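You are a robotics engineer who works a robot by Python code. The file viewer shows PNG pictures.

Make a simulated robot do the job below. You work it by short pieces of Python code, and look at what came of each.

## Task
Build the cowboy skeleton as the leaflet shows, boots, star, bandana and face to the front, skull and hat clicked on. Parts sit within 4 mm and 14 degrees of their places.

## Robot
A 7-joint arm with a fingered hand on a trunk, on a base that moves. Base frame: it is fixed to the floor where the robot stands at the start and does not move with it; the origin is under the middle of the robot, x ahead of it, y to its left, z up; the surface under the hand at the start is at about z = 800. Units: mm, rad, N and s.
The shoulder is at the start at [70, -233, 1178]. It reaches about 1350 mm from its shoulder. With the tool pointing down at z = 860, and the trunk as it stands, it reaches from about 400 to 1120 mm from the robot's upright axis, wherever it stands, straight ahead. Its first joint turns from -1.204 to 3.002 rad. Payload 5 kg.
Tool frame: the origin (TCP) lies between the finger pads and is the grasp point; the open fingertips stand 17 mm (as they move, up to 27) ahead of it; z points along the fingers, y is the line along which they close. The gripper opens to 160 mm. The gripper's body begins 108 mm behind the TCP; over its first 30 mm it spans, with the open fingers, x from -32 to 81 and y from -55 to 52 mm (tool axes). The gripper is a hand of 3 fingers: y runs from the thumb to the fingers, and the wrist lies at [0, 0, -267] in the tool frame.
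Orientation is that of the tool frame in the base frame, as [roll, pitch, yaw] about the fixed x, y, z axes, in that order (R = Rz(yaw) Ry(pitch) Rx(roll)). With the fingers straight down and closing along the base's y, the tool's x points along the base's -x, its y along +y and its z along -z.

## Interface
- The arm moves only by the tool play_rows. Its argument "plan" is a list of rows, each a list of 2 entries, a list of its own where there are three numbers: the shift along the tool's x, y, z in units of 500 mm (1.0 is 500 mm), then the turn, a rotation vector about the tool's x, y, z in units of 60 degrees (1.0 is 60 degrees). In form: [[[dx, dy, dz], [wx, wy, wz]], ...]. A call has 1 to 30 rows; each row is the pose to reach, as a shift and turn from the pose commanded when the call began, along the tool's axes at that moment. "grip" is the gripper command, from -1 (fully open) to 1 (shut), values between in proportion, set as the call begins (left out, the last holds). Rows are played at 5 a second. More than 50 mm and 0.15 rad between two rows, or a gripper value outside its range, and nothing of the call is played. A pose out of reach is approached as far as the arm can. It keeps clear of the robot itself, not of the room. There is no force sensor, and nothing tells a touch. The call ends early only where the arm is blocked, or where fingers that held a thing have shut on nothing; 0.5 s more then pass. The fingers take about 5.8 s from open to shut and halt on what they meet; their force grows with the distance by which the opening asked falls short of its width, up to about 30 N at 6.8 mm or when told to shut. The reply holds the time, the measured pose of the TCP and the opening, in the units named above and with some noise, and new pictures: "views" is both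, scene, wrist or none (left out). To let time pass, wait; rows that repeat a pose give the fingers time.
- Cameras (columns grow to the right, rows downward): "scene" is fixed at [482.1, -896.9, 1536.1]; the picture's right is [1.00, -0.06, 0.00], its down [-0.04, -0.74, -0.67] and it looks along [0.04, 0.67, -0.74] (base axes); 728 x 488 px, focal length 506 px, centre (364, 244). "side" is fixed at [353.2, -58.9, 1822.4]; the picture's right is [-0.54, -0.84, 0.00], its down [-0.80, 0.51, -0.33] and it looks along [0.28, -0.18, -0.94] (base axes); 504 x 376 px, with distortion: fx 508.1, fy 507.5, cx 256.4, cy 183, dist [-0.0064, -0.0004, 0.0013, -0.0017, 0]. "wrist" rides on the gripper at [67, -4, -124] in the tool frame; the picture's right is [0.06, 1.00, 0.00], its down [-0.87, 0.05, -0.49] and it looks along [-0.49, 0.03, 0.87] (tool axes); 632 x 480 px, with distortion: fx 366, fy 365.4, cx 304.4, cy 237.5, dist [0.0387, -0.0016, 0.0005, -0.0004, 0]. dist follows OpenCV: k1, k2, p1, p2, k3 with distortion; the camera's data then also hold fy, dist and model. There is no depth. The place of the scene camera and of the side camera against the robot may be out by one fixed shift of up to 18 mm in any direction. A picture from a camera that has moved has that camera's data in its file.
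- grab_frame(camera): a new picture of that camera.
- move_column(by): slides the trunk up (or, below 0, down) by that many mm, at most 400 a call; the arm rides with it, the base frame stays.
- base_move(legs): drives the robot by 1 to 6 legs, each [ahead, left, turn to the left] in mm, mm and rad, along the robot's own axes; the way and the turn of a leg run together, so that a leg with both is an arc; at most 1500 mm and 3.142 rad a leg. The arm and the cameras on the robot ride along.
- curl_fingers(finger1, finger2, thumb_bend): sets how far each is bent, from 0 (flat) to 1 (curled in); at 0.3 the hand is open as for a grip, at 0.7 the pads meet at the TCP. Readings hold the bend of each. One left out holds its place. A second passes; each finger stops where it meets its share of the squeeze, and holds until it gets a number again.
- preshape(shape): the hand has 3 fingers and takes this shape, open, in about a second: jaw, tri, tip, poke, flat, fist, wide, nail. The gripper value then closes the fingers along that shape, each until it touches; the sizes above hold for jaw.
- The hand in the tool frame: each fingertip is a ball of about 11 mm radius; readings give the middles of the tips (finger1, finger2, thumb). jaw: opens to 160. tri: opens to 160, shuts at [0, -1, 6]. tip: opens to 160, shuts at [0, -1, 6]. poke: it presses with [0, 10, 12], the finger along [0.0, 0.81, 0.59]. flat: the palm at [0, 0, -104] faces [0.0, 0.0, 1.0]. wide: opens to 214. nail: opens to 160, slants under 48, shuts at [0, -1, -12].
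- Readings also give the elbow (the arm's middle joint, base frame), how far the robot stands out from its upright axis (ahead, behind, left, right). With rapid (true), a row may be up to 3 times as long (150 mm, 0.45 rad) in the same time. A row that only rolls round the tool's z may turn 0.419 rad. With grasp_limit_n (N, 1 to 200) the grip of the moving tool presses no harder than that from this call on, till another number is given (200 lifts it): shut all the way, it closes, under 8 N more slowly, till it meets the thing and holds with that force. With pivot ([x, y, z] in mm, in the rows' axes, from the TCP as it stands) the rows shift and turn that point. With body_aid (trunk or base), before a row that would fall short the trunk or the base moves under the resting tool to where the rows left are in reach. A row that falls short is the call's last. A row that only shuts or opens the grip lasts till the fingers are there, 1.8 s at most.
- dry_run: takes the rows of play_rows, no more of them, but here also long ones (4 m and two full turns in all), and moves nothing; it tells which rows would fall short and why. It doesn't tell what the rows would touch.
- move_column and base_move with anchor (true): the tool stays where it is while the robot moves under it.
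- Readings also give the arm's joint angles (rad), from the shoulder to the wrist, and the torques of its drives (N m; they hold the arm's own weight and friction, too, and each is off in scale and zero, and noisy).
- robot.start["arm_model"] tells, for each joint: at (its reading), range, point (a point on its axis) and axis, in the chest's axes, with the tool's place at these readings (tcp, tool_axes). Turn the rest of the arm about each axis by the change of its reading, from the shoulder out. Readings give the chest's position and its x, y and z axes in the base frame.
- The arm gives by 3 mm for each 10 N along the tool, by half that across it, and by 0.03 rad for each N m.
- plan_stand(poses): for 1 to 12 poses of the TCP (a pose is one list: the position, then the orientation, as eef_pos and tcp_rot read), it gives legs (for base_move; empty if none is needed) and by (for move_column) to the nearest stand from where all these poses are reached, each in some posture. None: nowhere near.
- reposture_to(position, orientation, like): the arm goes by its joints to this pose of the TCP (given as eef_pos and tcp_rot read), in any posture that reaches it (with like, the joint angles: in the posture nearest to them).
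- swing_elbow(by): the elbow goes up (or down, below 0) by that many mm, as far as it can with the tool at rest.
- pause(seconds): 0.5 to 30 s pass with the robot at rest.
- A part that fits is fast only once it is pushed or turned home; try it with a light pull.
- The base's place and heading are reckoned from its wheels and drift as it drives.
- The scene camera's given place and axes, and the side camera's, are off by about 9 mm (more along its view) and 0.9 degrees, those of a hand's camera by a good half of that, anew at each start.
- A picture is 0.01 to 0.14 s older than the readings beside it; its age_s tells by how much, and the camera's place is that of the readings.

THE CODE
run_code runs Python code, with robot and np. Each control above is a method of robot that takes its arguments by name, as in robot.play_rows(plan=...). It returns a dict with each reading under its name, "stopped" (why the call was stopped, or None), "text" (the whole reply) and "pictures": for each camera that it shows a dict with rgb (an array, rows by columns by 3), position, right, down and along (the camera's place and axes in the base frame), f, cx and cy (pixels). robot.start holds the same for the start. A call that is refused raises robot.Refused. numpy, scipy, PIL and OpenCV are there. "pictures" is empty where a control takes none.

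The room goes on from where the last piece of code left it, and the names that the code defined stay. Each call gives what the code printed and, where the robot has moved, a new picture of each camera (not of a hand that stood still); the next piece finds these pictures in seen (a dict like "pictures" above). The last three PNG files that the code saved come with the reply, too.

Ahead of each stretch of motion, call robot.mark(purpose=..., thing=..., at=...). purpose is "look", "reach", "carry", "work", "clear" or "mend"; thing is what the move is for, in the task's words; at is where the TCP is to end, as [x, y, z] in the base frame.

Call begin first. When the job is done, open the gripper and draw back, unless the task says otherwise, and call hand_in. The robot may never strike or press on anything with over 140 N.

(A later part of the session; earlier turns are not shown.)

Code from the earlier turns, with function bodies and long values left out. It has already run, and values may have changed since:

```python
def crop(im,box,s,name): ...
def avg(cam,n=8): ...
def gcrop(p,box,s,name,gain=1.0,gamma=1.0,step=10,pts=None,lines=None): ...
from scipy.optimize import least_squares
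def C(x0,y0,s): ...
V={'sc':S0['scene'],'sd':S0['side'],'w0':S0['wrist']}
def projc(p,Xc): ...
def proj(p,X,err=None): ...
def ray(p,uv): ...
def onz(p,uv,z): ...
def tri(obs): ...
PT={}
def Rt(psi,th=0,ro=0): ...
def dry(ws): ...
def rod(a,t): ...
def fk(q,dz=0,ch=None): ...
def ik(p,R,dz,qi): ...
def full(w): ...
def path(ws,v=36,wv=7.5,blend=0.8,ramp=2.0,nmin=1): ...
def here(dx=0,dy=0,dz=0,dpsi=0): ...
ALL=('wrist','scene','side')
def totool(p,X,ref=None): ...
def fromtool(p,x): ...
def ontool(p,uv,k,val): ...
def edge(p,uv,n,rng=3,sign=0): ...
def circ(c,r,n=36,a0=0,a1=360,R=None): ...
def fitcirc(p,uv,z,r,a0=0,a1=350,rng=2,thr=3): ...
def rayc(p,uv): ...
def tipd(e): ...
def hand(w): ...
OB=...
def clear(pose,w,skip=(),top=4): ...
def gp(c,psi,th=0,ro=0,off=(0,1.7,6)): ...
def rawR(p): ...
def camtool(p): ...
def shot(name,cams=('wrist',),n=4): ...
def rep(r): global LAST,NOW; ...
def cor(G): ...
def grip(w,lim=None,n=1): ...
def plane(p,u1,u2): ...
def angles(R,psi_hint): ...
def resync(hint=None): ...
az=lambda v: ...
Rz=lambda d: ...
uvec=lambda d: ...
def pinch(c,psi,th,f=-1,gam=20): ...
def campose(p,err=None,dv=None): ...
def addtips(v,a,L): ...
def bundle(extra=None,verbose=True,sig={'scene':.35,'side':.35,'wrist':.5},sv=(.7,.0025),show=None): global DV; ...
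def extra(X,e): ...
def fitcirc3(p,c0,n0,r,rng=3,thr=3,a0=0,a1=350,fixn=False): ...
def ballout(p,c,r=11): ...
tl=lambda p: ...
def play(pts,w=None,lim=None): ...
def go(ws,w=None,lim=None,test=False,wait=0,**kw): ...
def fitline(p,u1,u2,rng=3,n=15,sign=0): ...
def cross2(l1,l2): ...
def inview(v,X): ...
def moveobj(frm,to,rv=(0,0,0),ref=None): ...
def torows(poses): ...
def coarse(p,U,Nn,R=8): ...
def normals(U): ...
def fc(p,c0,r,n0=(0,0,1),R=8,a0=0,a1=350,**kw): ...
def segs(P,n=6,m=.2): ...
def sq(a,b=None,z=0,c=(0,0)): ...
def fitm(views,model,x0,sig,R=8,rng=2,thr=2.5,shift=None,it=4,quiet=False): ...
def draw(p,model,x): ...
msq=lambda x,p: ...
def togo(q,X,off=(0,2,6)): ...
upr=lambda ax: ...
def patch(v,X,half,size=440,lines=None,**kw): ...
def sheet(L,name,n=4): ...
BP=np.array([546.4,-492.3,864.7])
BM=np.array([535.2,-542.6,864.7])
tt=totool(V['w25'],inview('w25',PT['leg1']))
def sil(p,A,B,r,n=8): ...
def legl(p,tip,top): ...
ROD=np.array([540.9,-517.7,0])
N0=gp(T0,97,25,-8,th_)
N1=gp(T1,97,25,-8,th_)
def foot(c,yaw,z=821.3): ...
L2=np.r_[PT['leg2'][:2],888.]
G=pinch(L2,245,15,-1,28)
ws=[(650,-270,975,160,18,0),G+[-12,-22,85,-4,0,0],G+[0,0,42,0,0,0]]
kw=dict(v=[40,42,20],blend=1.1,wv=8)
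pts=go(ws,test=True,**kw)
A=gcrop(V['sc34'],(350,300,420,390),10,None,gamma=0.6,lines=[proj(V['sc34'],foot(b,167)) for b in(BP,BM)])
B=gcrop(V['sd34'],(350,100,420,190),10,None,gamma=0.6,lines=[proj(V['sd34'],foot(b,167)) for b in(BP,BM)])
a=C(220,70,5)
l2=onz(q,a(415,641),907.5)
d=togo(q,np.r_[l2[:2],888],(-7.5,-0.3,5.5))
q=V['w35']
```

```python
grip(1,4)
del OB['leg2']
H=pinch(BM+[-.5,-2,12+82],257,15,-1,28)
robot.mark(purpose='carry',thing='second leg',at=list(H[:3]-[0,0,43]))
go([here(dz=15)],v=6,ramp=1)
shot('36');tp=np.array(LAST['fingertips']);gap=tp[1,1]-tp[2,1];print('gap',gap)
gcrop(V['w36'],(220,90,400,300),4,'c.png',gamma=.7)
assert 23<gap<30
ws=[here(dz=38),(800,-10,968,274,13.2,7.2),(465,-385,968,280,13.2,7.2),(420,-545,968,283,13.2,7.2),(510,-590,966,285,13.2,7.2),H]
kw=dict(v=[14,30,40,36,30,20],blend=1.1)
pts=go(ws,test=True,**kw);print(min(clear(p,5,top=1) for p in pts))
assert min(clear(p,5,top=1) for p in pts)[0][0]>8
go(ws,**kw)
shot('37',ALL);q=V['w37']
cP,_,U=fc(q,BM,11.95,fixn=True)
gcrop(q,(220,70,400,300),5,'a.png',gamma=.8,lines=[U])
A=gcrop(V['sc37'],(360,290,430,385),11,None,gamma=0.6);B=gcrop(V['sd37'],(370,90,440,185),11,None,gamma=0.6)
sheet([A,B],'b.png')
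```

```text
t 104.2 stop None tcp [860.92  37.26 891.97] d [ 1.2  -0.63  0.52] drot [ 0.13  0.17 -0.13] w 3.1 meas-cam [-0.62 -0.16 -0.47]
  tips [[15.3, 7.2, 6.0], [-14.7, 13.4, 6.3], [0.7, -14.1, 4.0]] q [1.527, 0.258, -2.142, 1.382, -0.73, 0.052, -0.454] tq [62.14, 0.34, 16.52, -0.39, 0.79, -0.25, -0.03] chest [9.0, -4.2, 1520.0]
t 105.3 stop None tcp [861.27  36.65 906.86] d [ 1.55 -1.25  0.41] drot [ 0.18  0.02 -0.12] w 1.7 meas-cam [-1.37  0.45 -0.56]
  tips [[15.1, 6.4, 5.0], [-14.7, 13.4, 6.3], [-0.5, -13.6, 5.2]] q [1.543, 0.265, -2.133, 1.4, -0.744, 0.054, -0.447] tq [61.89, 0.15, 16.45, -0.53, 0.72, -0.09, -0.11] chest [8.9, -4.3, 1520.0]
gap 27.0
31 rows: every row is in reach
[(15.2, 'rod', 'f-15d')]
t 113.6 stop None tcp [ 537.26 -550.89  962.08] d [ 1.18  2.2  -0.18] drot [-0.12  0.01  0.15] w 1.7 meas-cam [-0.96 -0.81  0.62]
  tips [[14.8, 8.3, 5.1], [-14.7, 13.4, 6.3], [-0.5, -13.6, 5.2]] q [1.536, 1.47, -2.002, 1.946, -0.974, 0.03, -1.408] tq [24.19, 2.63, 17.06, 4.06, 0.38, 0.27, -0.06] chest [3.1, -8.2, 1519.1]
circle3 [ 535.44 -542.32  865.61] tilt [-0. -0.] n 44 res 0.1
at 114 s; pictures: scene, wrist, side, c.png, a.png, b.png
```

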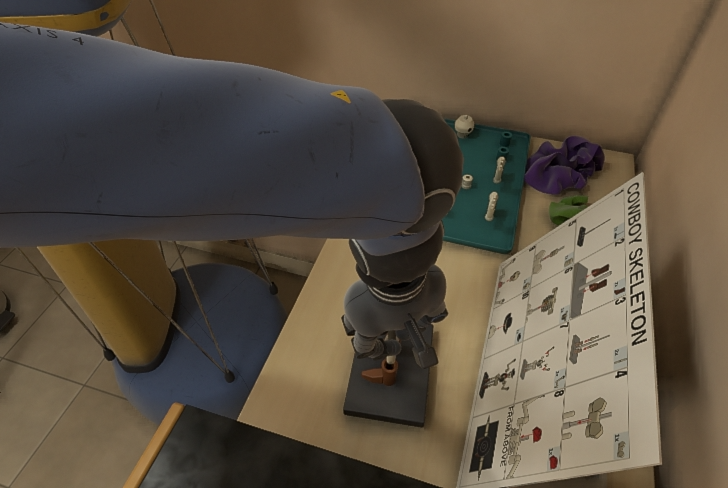

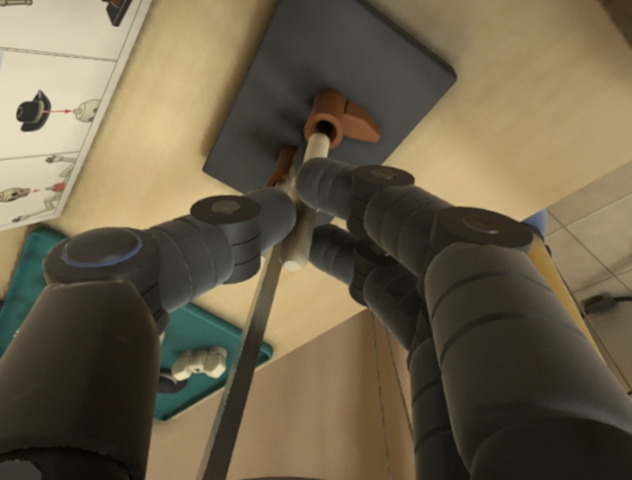

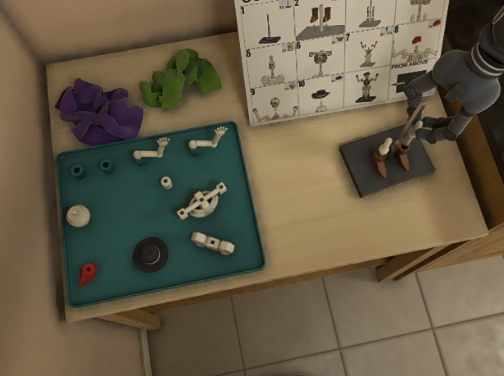

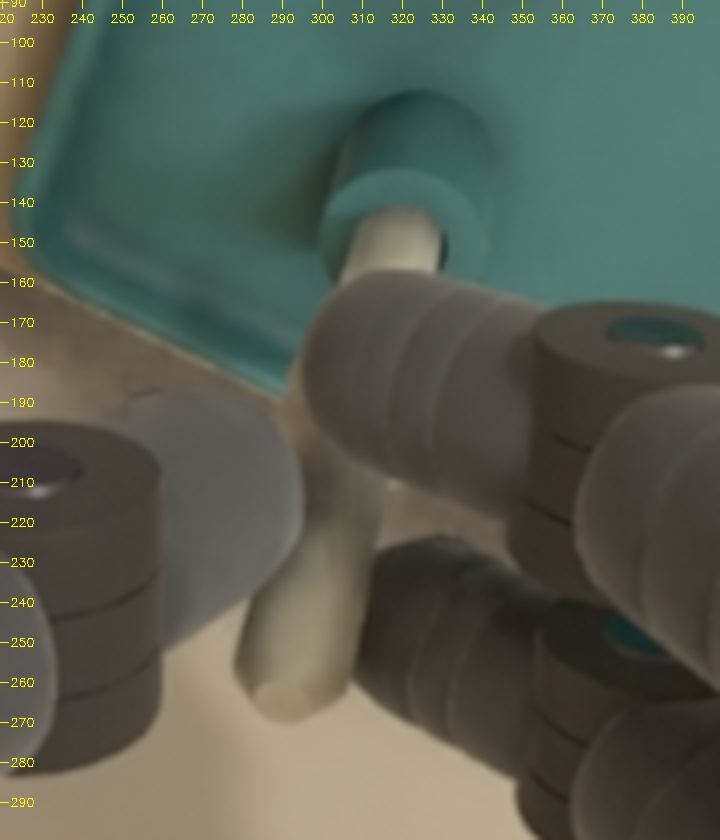

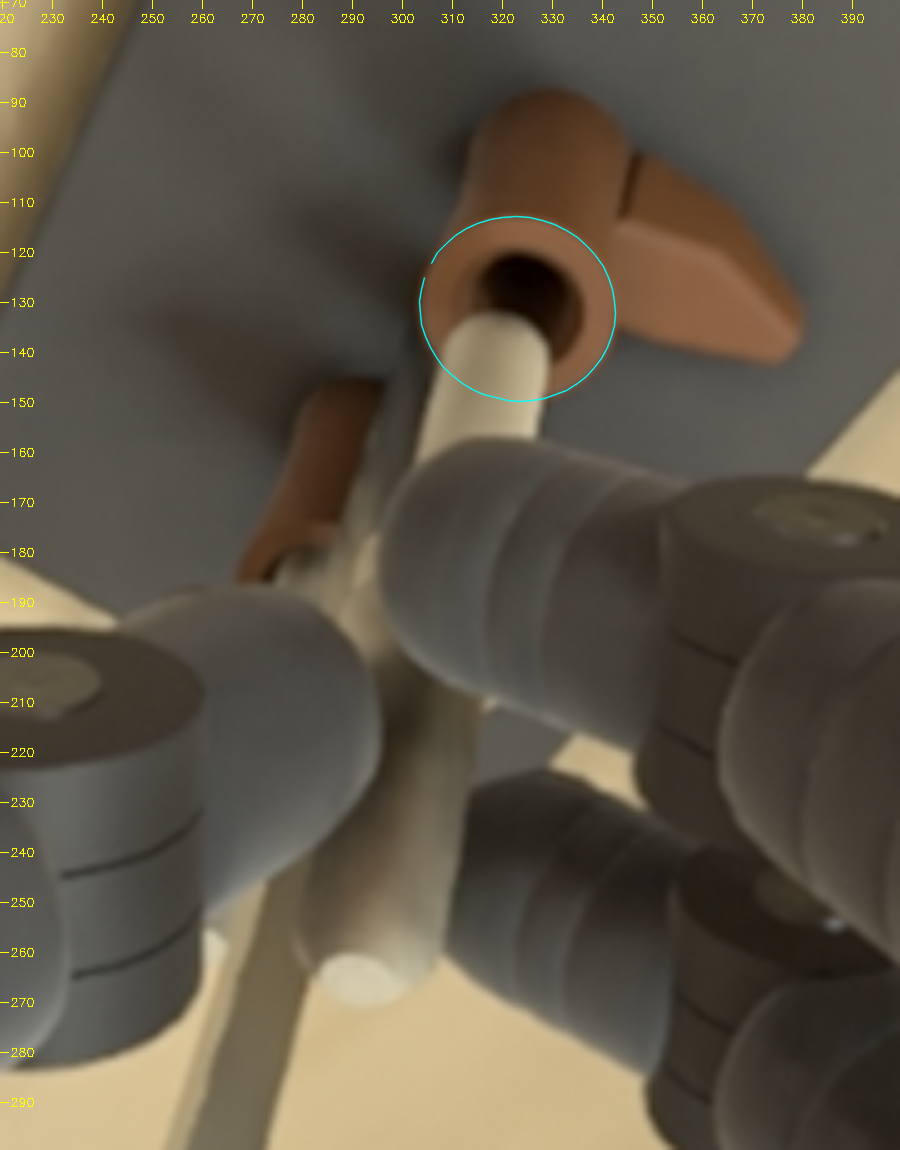

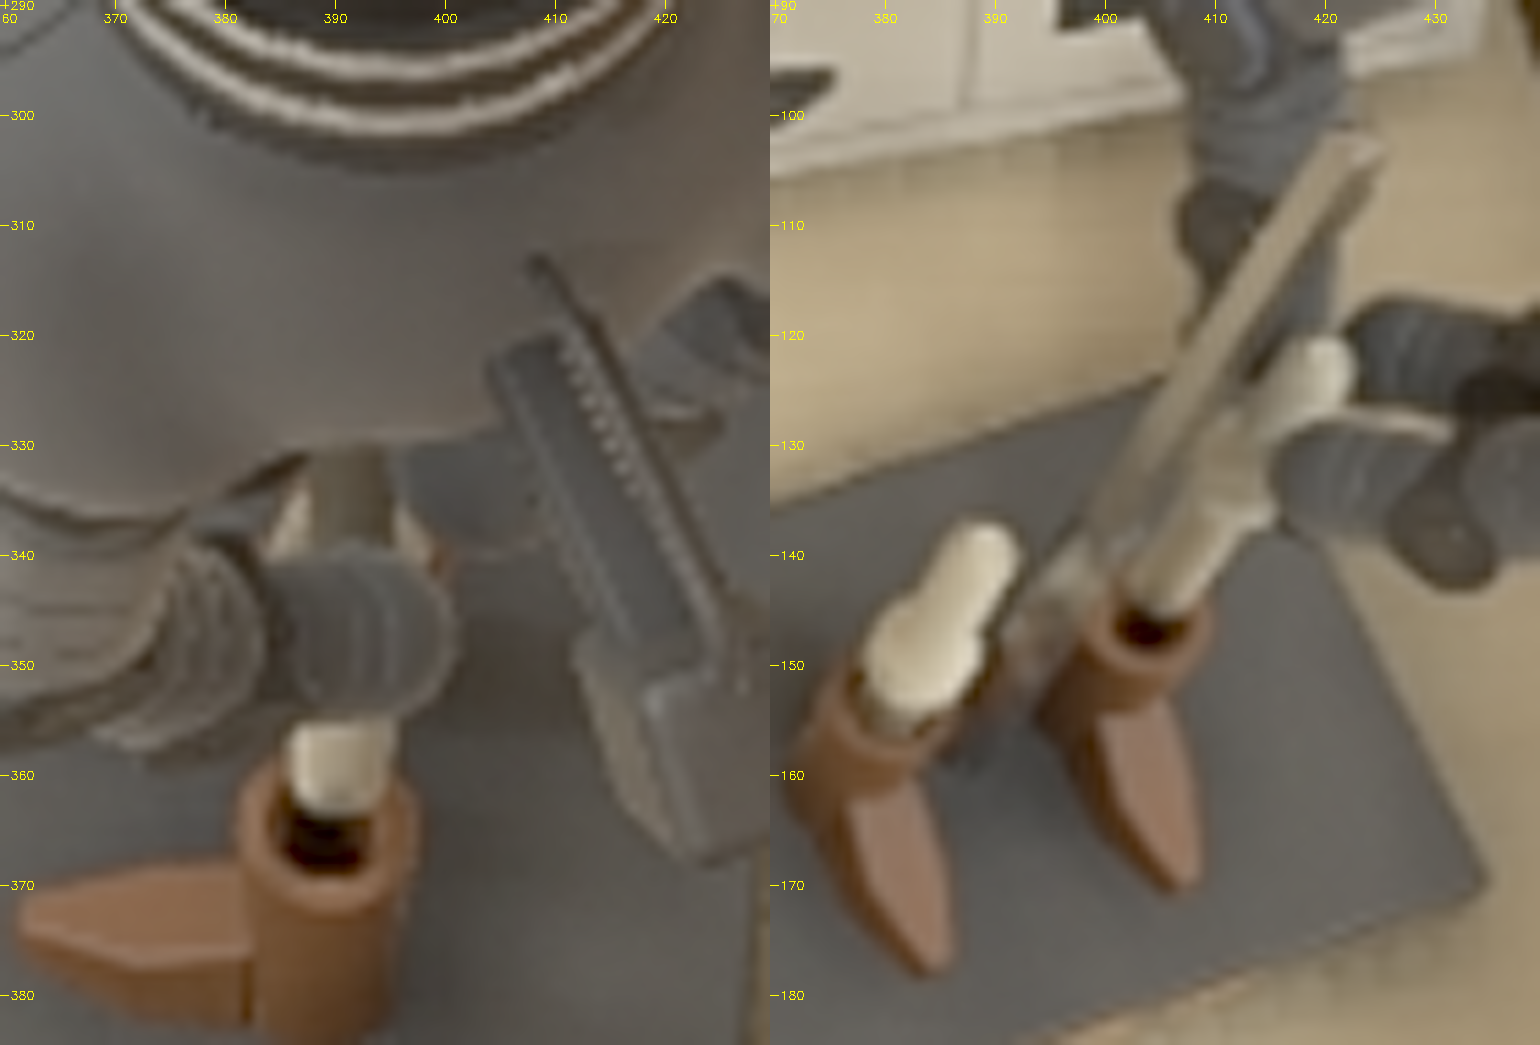

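```python
a=C(220,70,5)
top=onz(q,a(355,979),fromtool(q,tt)[2]);tp=onz(q,a(499,338),top[2]-101.5);print(top,tp,cP)
d=cP-tp;print(d)
assert np.linalg.norm(d[:2])<6
go([here(d[0],d[1],-6),here(d[0],d[1],-26),here(d[0],d[1],936.3-top[2])],v=5,blend=.5,ramp=1.2)
shot('38',ALL);q=V['w38']
gcrop(q,(220,70,400,300),5,'a.png',gamma=.8,pts=[a(355,979)])
pc=PT['pelv']-[0,0,10]
sheet([patch(v,pc,52,560) for v in('w10','w11','w12','sd34','sc34','w37')],'b.png',3)
```

```text
[ 536.43 -542.8   978.86] [ 537.06 -544.36  877.36] [ 535.44 -542.32  865.61]
[ -1.62   2.04 -11.74]
t 115.9 stop None tcp [ 534.13 -552.18  921.15] d [-0.33 -1.14  1.44] drot [-0.06 -0.08  0.15] w 1.7 meas-cam [ 0.37 -0.12  0.45]
  tips [[14.8, 8.3, 5.1], [-14.7, 13.4, 6.3], [-0.5, -13.6, 5.2]] q [1.503, 1.433, -2.066, 1.904, -0.88, 0.017, -1.428] tq [24.94, 4.34, 16.45, 4.7, 0.48, 0.2, -0.09] chest [4.3, -9.0, 1521.5]
at 116 s; pictures: scene, wrist, side, a.png, b.png
```

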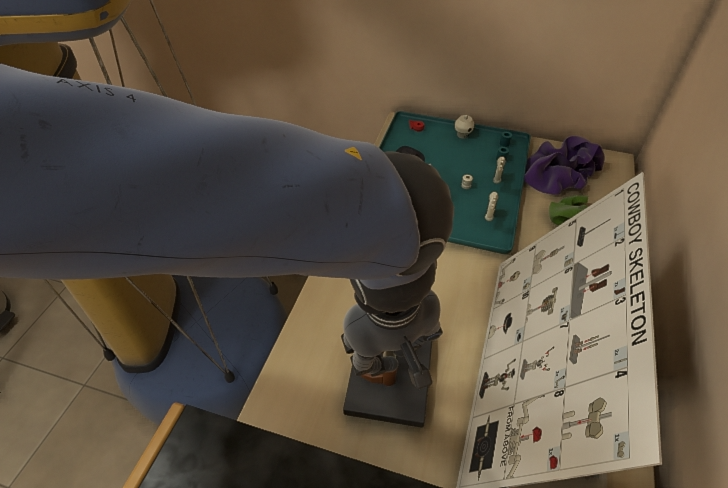

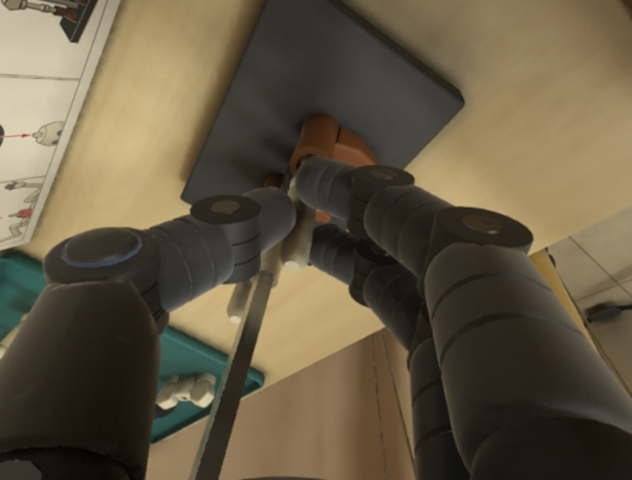

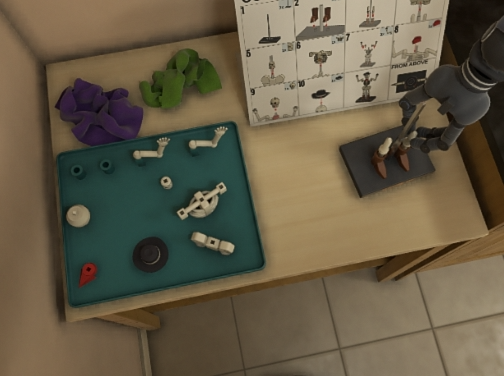

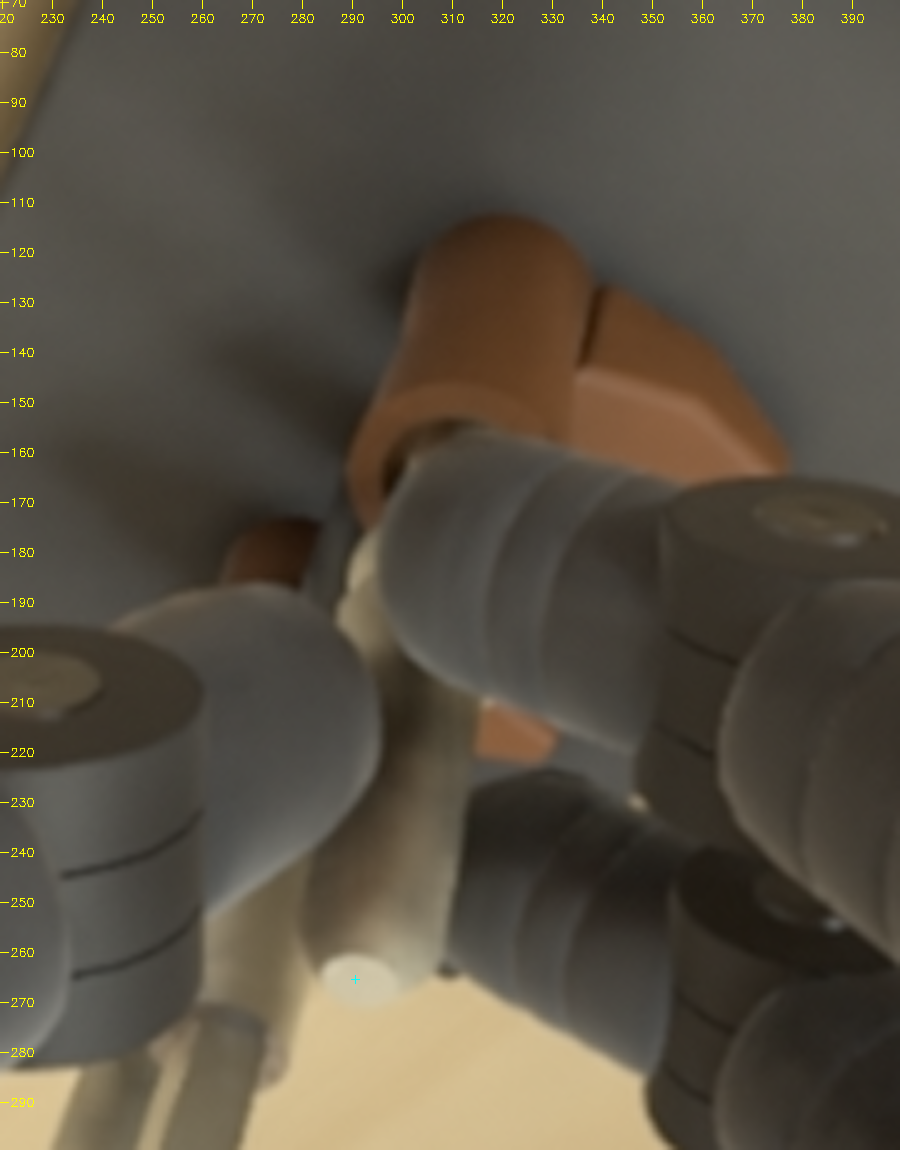

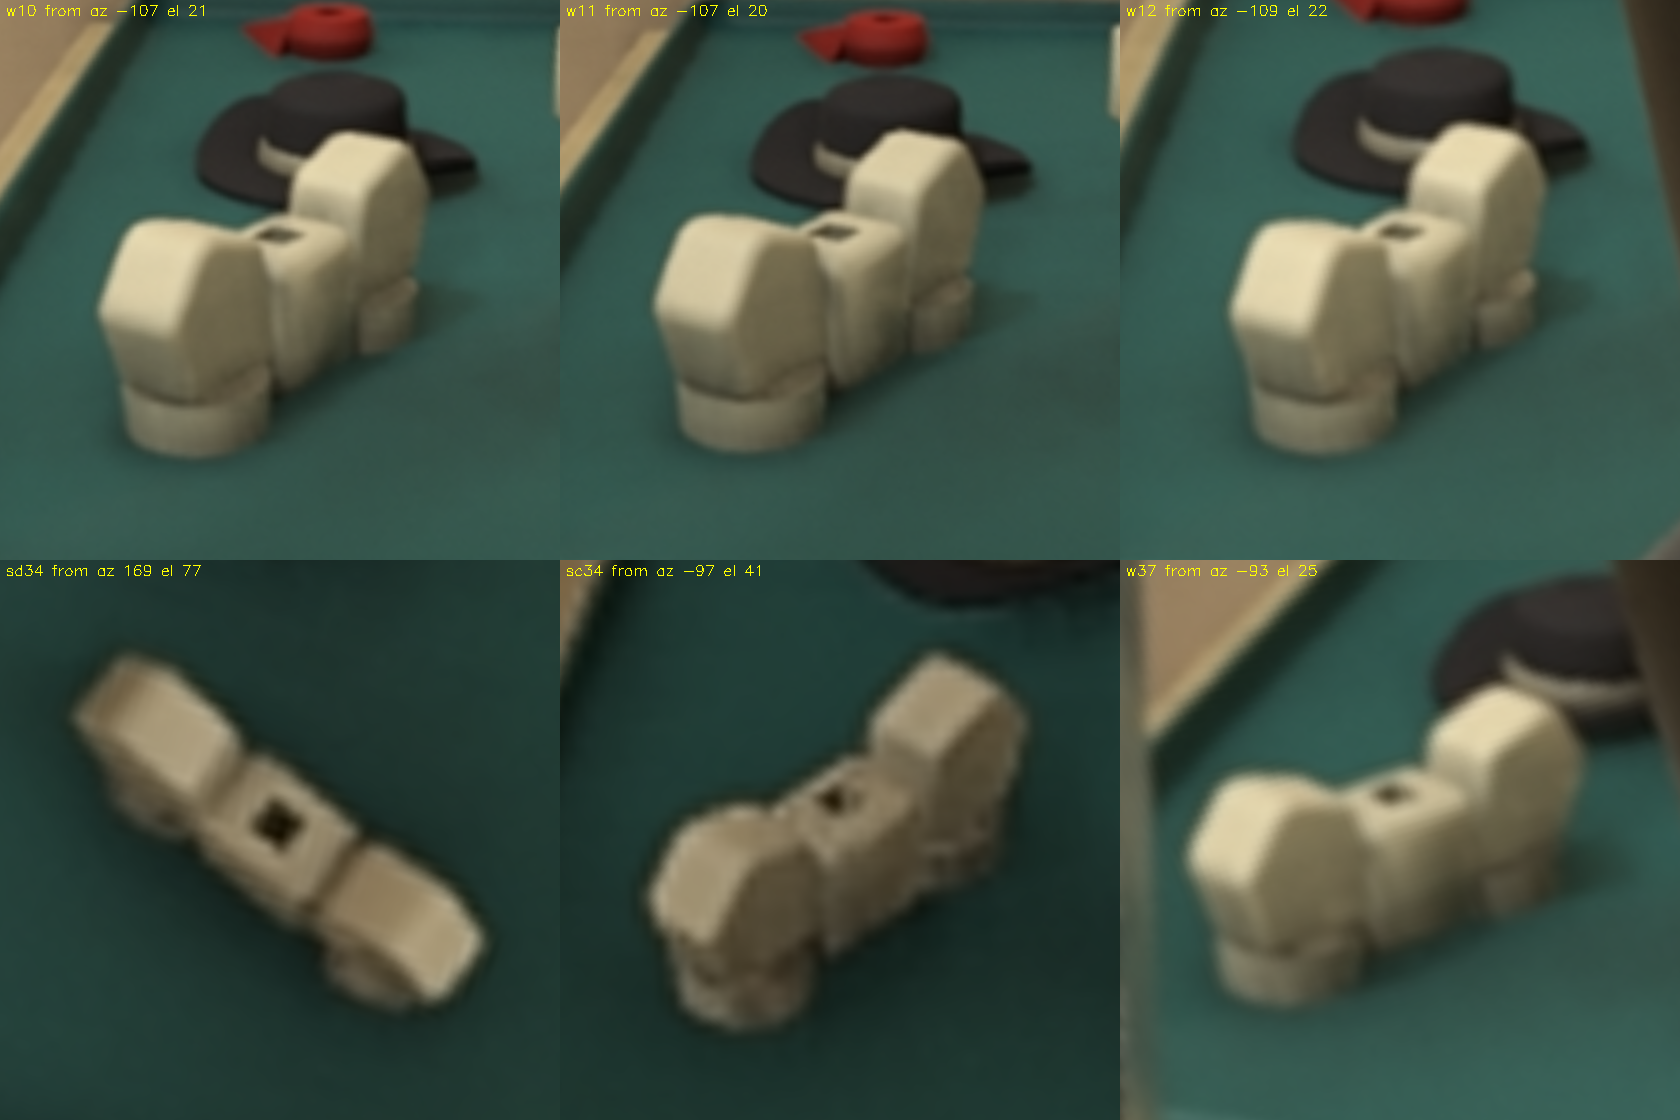

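```python
camT=totool(q,campose(q)[0]);print(camT)
def lookdown(off):
    v=camT-np.array(off);s=least_squares(lambda a:(Rt(180,*a)@v)[:2],[-25,0]);return s.x
print(lookdown((0,0,6)))
OB['legM']=([535.2,-542.8,835],[535.2,-542.8,931],6)
def mpel(x,p):
    L=sq(7.4)
    for s in(1,-1):
        for t in(1,-1):L+=segs([(s*16,t*8,6),(s*28,t*8,10)],5,.1)+segs([(s*30,t*8,9),(s*40,t*8,0)],5,.1)
    return [x[:3]+c@Rz(x[3]).T for c in L]
x=fitm([V['sd34']],mpel,np.r_[PT['pelv'],42],[2,2,.1,10],R=2,rng=1.5)
sheet([patch(v,pc,52,560,lines=mpel(x,0)) for v in('sd34','sc34','w12')],'b.png',3)
PEL=x.copy();th,ro=lookdown((0,0,6))
G=gp(PT['pelv']-[0,0,12],x[3]+180,th,ro,(0,0,6));print(G,clear(G,36,('pelvis',)))
for psi in(257,77):
    A_=gp(ROD+[0,0,1095],psi,th,ro,(0,0,6));B_=gp(ROD+[0,0,946],psi,th,ro,(0,0,6));print(clear(B_,20))
    dry([(420,-545,960,270,5),(450,-380,950,240,-10),G+[0,0,60,0,0,0],G,G+[0,0,100,0,0,0],(G+A_)/2+[0,0,100,0,0,0],A_,B_])
    print(ik(A_[:3],Rt(*A_[3:]),345,np.array([1.5,.8,-2.1,1.8,-1,0,.9-np.radians(psi-180)])))
```

```text
[  67.31   -2.44 -130.63]
[-26.22   1.02]
fit [ 579.33 -112.21  834.16   39.68] sd [0.19 0.17 0.1  0.31] n 64 / 64 res 0.1
[ 580.78 -110.58  827.54  219.68  -26.22    1.02] [(-10.5, 'rib2', 'tm'), (1.0, 'rib', 'tm'), (111.4, 'handB', 'palm'), (112.6, 'handA', 'tm')]
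[(5.9, 'rod', 'td'), (7.7, 'legP', 'f-15d'), (12.1, 'post', 'f-15d'), (14.7, 'legM', 'f15d')]
every row is in reach
fingertips at the last pose, as now bent (base frame): [[531.0, -529.0, 954.0], [532.0, -503.0, 939.0], [555.0, -521.0, 948.0]]
(array([ 2.09,  0.89, -2.55,  2.17, -1.38, -0.15, -0.19]), np.float64(0.03641206980201621))
[(6.1, 'rod', 'td'), (7.8, 'legM', 'f-15d'), (11.8, 'post', 'f-15d'), (14.9, 'legP', 'f15d')]
every row is in reach
fingertips at the last pose, as now bent (base frame): [[552.0, -507.0, 954.0], [551.0, -534.0, 939.0], [528.0, -516.0, 948.0]]
(array([ 0.37,  1.57, -0.58,  2.  , -1.11,  0.29,  2.24]), np.float64(0.03979849883216588))
at 116 s; pictures: scene, wrist, side, b.png
```

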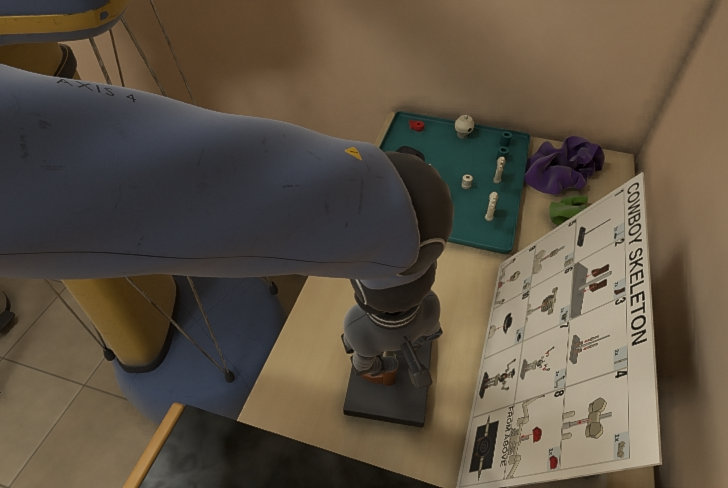

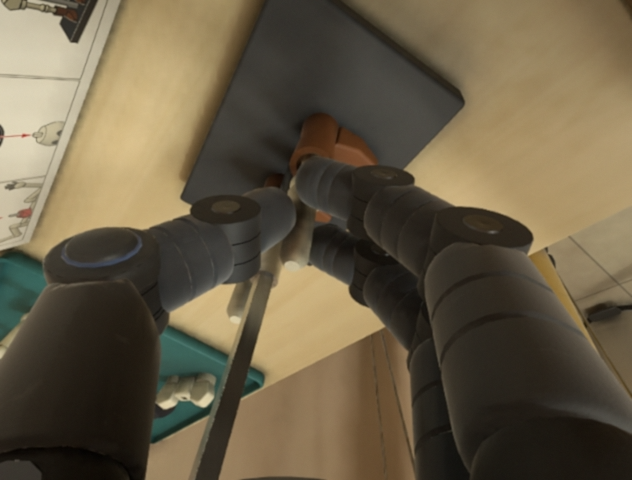

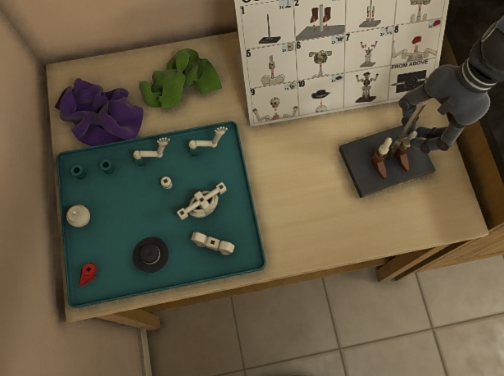

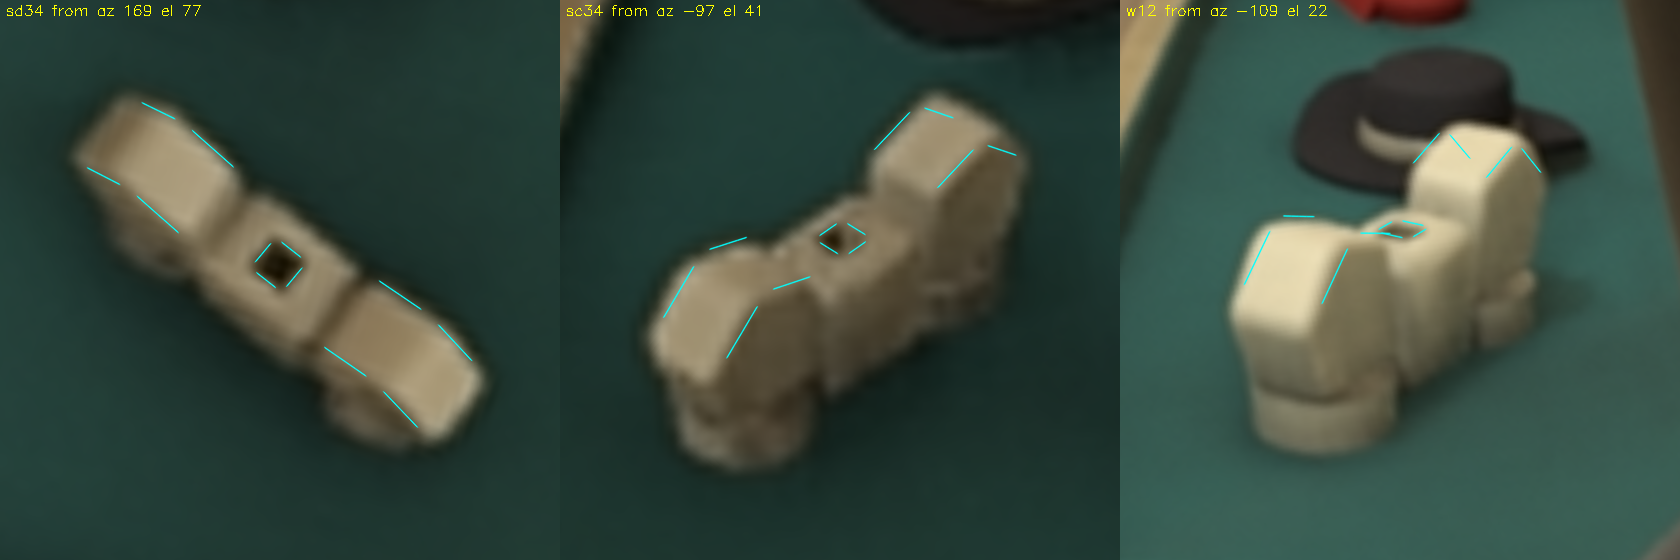

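```python
RC=PT['ribC'].copy();RY=az(PT['ribP']-PT['ribM'])-90;print(RC,RY)
def boxpts(c,s):
    g=[np.linspace(-a/2,a/2,max(2,int(a/3))) for a in s];return np.array(c)+np.array(np.meshgrid(*g)).reshape(3,-1).T
t_=np.radians(np.arange(0,360,8))
RIB=np.vstack([np.c_[20.5*np.cos(t_),32.5*np.sin(t_),0*t_+z] for z in np.arange(-56,-10,3)]+[boxpts((0,0,-5),(36,15,10)),boxpts((0,0,-5),(10,80,10)),boxpts((0,46,-9),(15,15,18)),boxpts((0,-46,-9),(15,15,18))])
def cloud(pose,w,P):
    pose=full(pose);X,r,nm=hand(w);r=r-2*np.array([n[0] in 'tf' and rr>11.5 for n,rr in zip(nm,r)]);X=pose[:3]+X@Rt(*pose[3:]).T
    d=(np.linalg.norm(X[:,None]-P[None],axis=2).min(1)-r);return round(float(d.min()),1),nm[d.argmin()]
RW=RC+RIB@Rz(RY).T
for psi,th_,ro_ in((219.7,-26,1),(219.7,-26,5),(219.7,-23,5),(219.7,-23,7),(39.7,-26,1)):
    print(psi,th_,ro_,cloud(gp(PT['pelv']-[0,0,11],psi,th_,ro_,(0,-1,6)),28,RW))
for psi in(39.7,399.7):
    G=gp(PT['pelv']-[0,0,12],psi,-26,1,(0,0,6))
    go([(420,-545,960,270,5),(450,-380,950,(270+psi)/2,-10),G+[0,0,60,0,0,0],G],test=True)
    print(ik(G[:3],Rt(*G[3:]),345,np.array([1.2,.8,-1.8,1.8,-1,0,.9-np.radians(psi-180)])))
sheet([patch(v,RC-[0,0,20],65,560,lines=[RW[:45],RW[45*15:45*16]]) for v in('w17','w10','w5')],'b.png',3)
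```

```text
[ 657.3  -135.93  861.06] 3.1763435507553623
219.7 -26 1 (-1.3, 'tm')
219.7 -26 5 (1.7, 'tm')
219.7 -23 5 (4.0, 'tm')
219.7 -23 7 (5.3, 'tm')
39.7 -26 1 (16.0, 'f15d')
39 rows: every row is in reach
(array([ 0.16,  0.64, -0.61,  2.02, -1.09, -0.9 ,  2.81]), np.float64(0.09196165922002437))
25 rows: every row is in reach
(array([ 1.23,  0.79, -2.1 ,  2.06, -0.42, -0.68, -3.  ]), np.float64(0.0801377214123723))
at 116 s; pictures: scene, wrist, side, b.png
```

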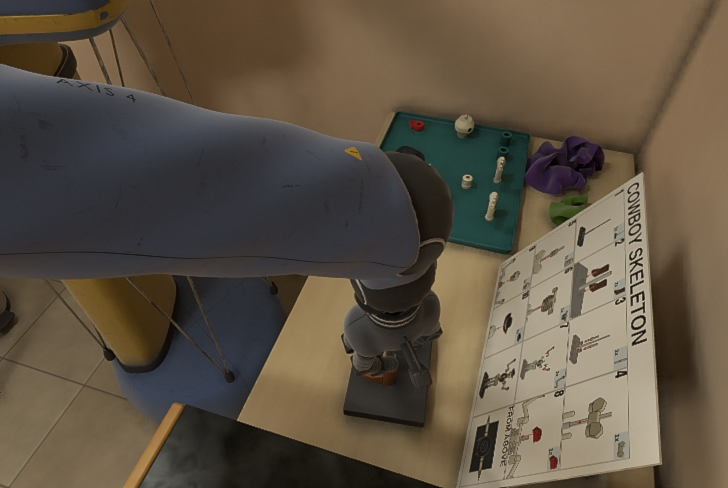

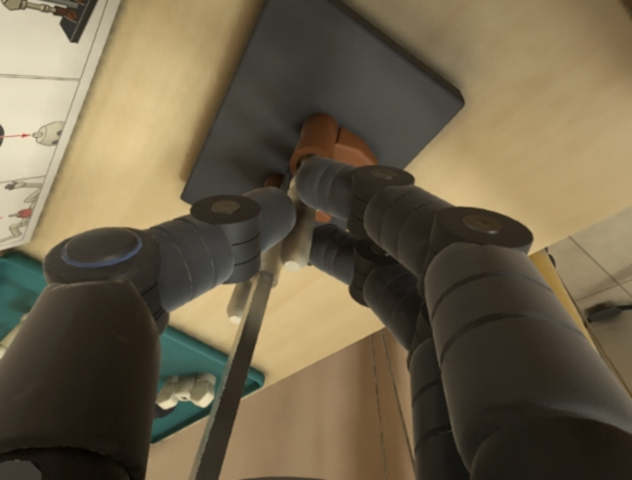

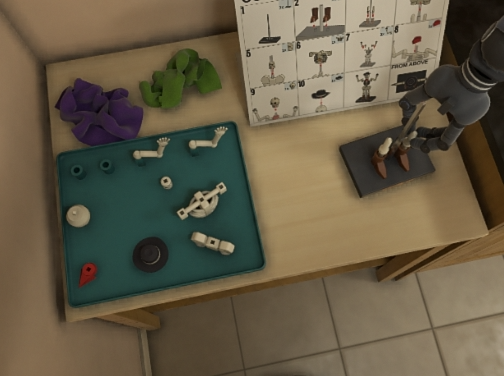

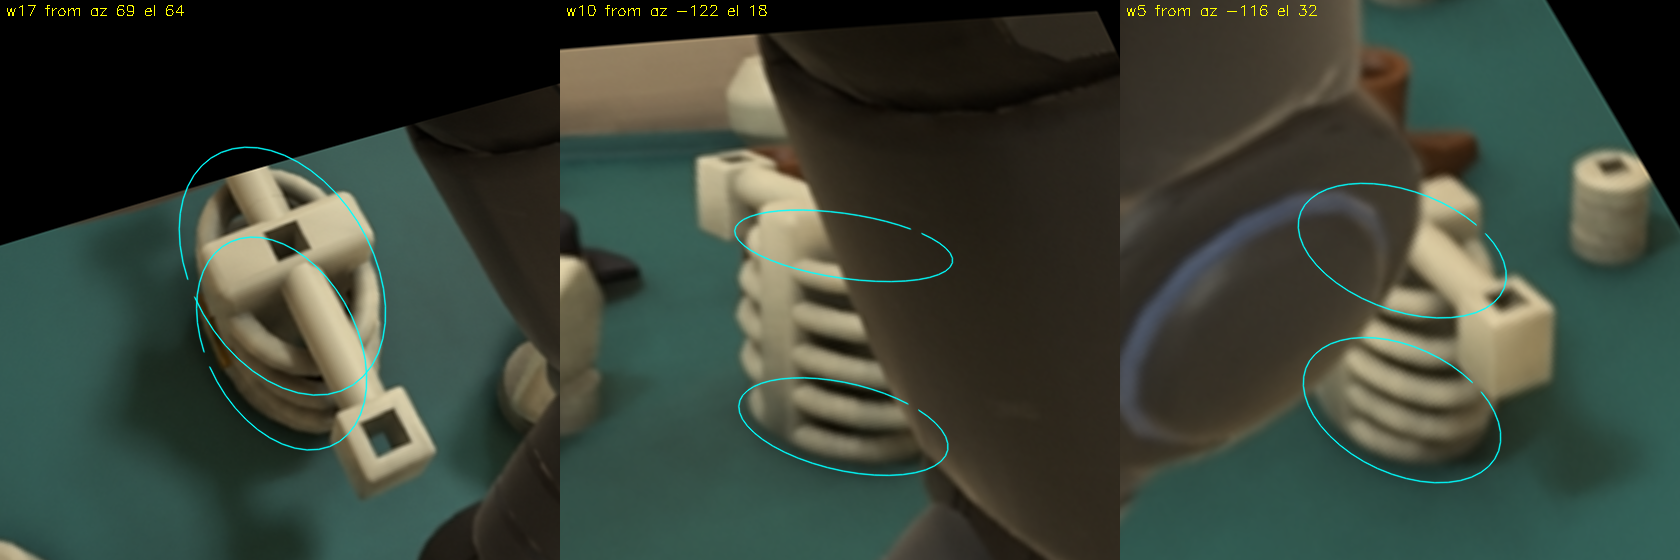

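```python
del OB['rib2']
G=gp(PT['pelv']-[0,0,11],219.7,-23,4.5,(0,-1,6))
robot.mark(purpose='clear',thing='second leg',at=[520,-592,962])
ws=[here(0,-1,30),(520,-592,964,283,13,7)]
print([clear(p,24,top=1) for p in path(ws,v=[13,26])])
go(ws,w=24,wait=3,v=[13,26])
shot('39',ALL)
robot.mark(purpose='reach',thing='pelvis',at=list(G[:3]))
ws=[(420,-550,965,272,9,6),(450,-380,955,250,-5,5),G+[-5,-10,85,0,0,0],G+[0,0,36,0,0,0]]
kw=dict(v=[36,42,42,20],blend=1.1)
pts=go(ws,test=True,**kw);print(min(clear(p,28,('pelvis',),top=1) for p in pts),min(cloud(p,28,RW) for p in pts))
go(ws,w=28,**kw)
shot('40',ALL);q=V['w40']
x=fitm([q],msq,np.r_[PT['pelv'],39.7,7.4],[5,5,.01,10,1])
gcrop(q,(100,80,480,400),3,'a.png',step=20,lines=draw(q,mpel,x))
A=gcrop(V['sc40'],(350,300,420,390),10,None,gamma=0.6);B=gcrop(V['sd40'],(350,100,420,190),10,None,gamma=0.6)
sheet([A,B],'b.png')
gcrop(V['w39'],(200,100,400,360),4,'c.png',gamma=.7)
```

```text
[[(5.3, 'legM', 'td')], [(5.3, 'legM', 'td')], [(6.2, 'legM', 'td')], [(9.9, 'legM', 'td')], [(19.5, 'legM', 'td')], [(31.6, 'legM', 'td')], [(36.1, 'legM', 'td')]]
t 119.2 stop None tcp [ 522.57 -592.3   965.84] d [ 2.57 -0.3   1.84] drot [ 0.32  0.17 -0.02] w 23.3 meas-cam [-1.17 -1.4   0.06]
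  tips [[15.1, 21.9, 6.1], [-15.3, 23.2, 5.8], [-0.1, -23.7, 4.5]] q [1.541, 1.525, -2.002, 1.913, -0.986, 0.056, -1.438] tq [21.58, 1.34, 17.49, 3.75, 0.36, 0.39, -0.02] chest [4.0, -9.1, 1521.5]
19 rows: every row is in reach
[(30.8, 'rib', 'tm')] (26.0, 'td')
t 123.6 stop None tcp [ 579.32 -107.63  865.83] d [-0.32  2.13  1.25] drot [-0.16 -0.08  0.31] w 27.0 meas-cam [-1.02 -2.17  0.27]
  tips [[15.2, 23.8, 5.7], [-14.7, 25.0, 5.8], [-0.4, -25.8, 5.1]] q [1.531, 0.209, -2.255, 1.724, -1.232, 0.089, 0.775] tq [55.31, 0.58, 13.94, 3.19, -1.19, 0.29, 0.0] chest [7.2, -2.3, 1517.9]
fit [ 579.58 -111.83  834.15   39.52    7.47] sd [0.06 0.06 0.01 1.51 0.08] n 24 / 24 res 0.05
at 124 s; pictures: scene, wrist, side, a.png, b.png, c.png
```

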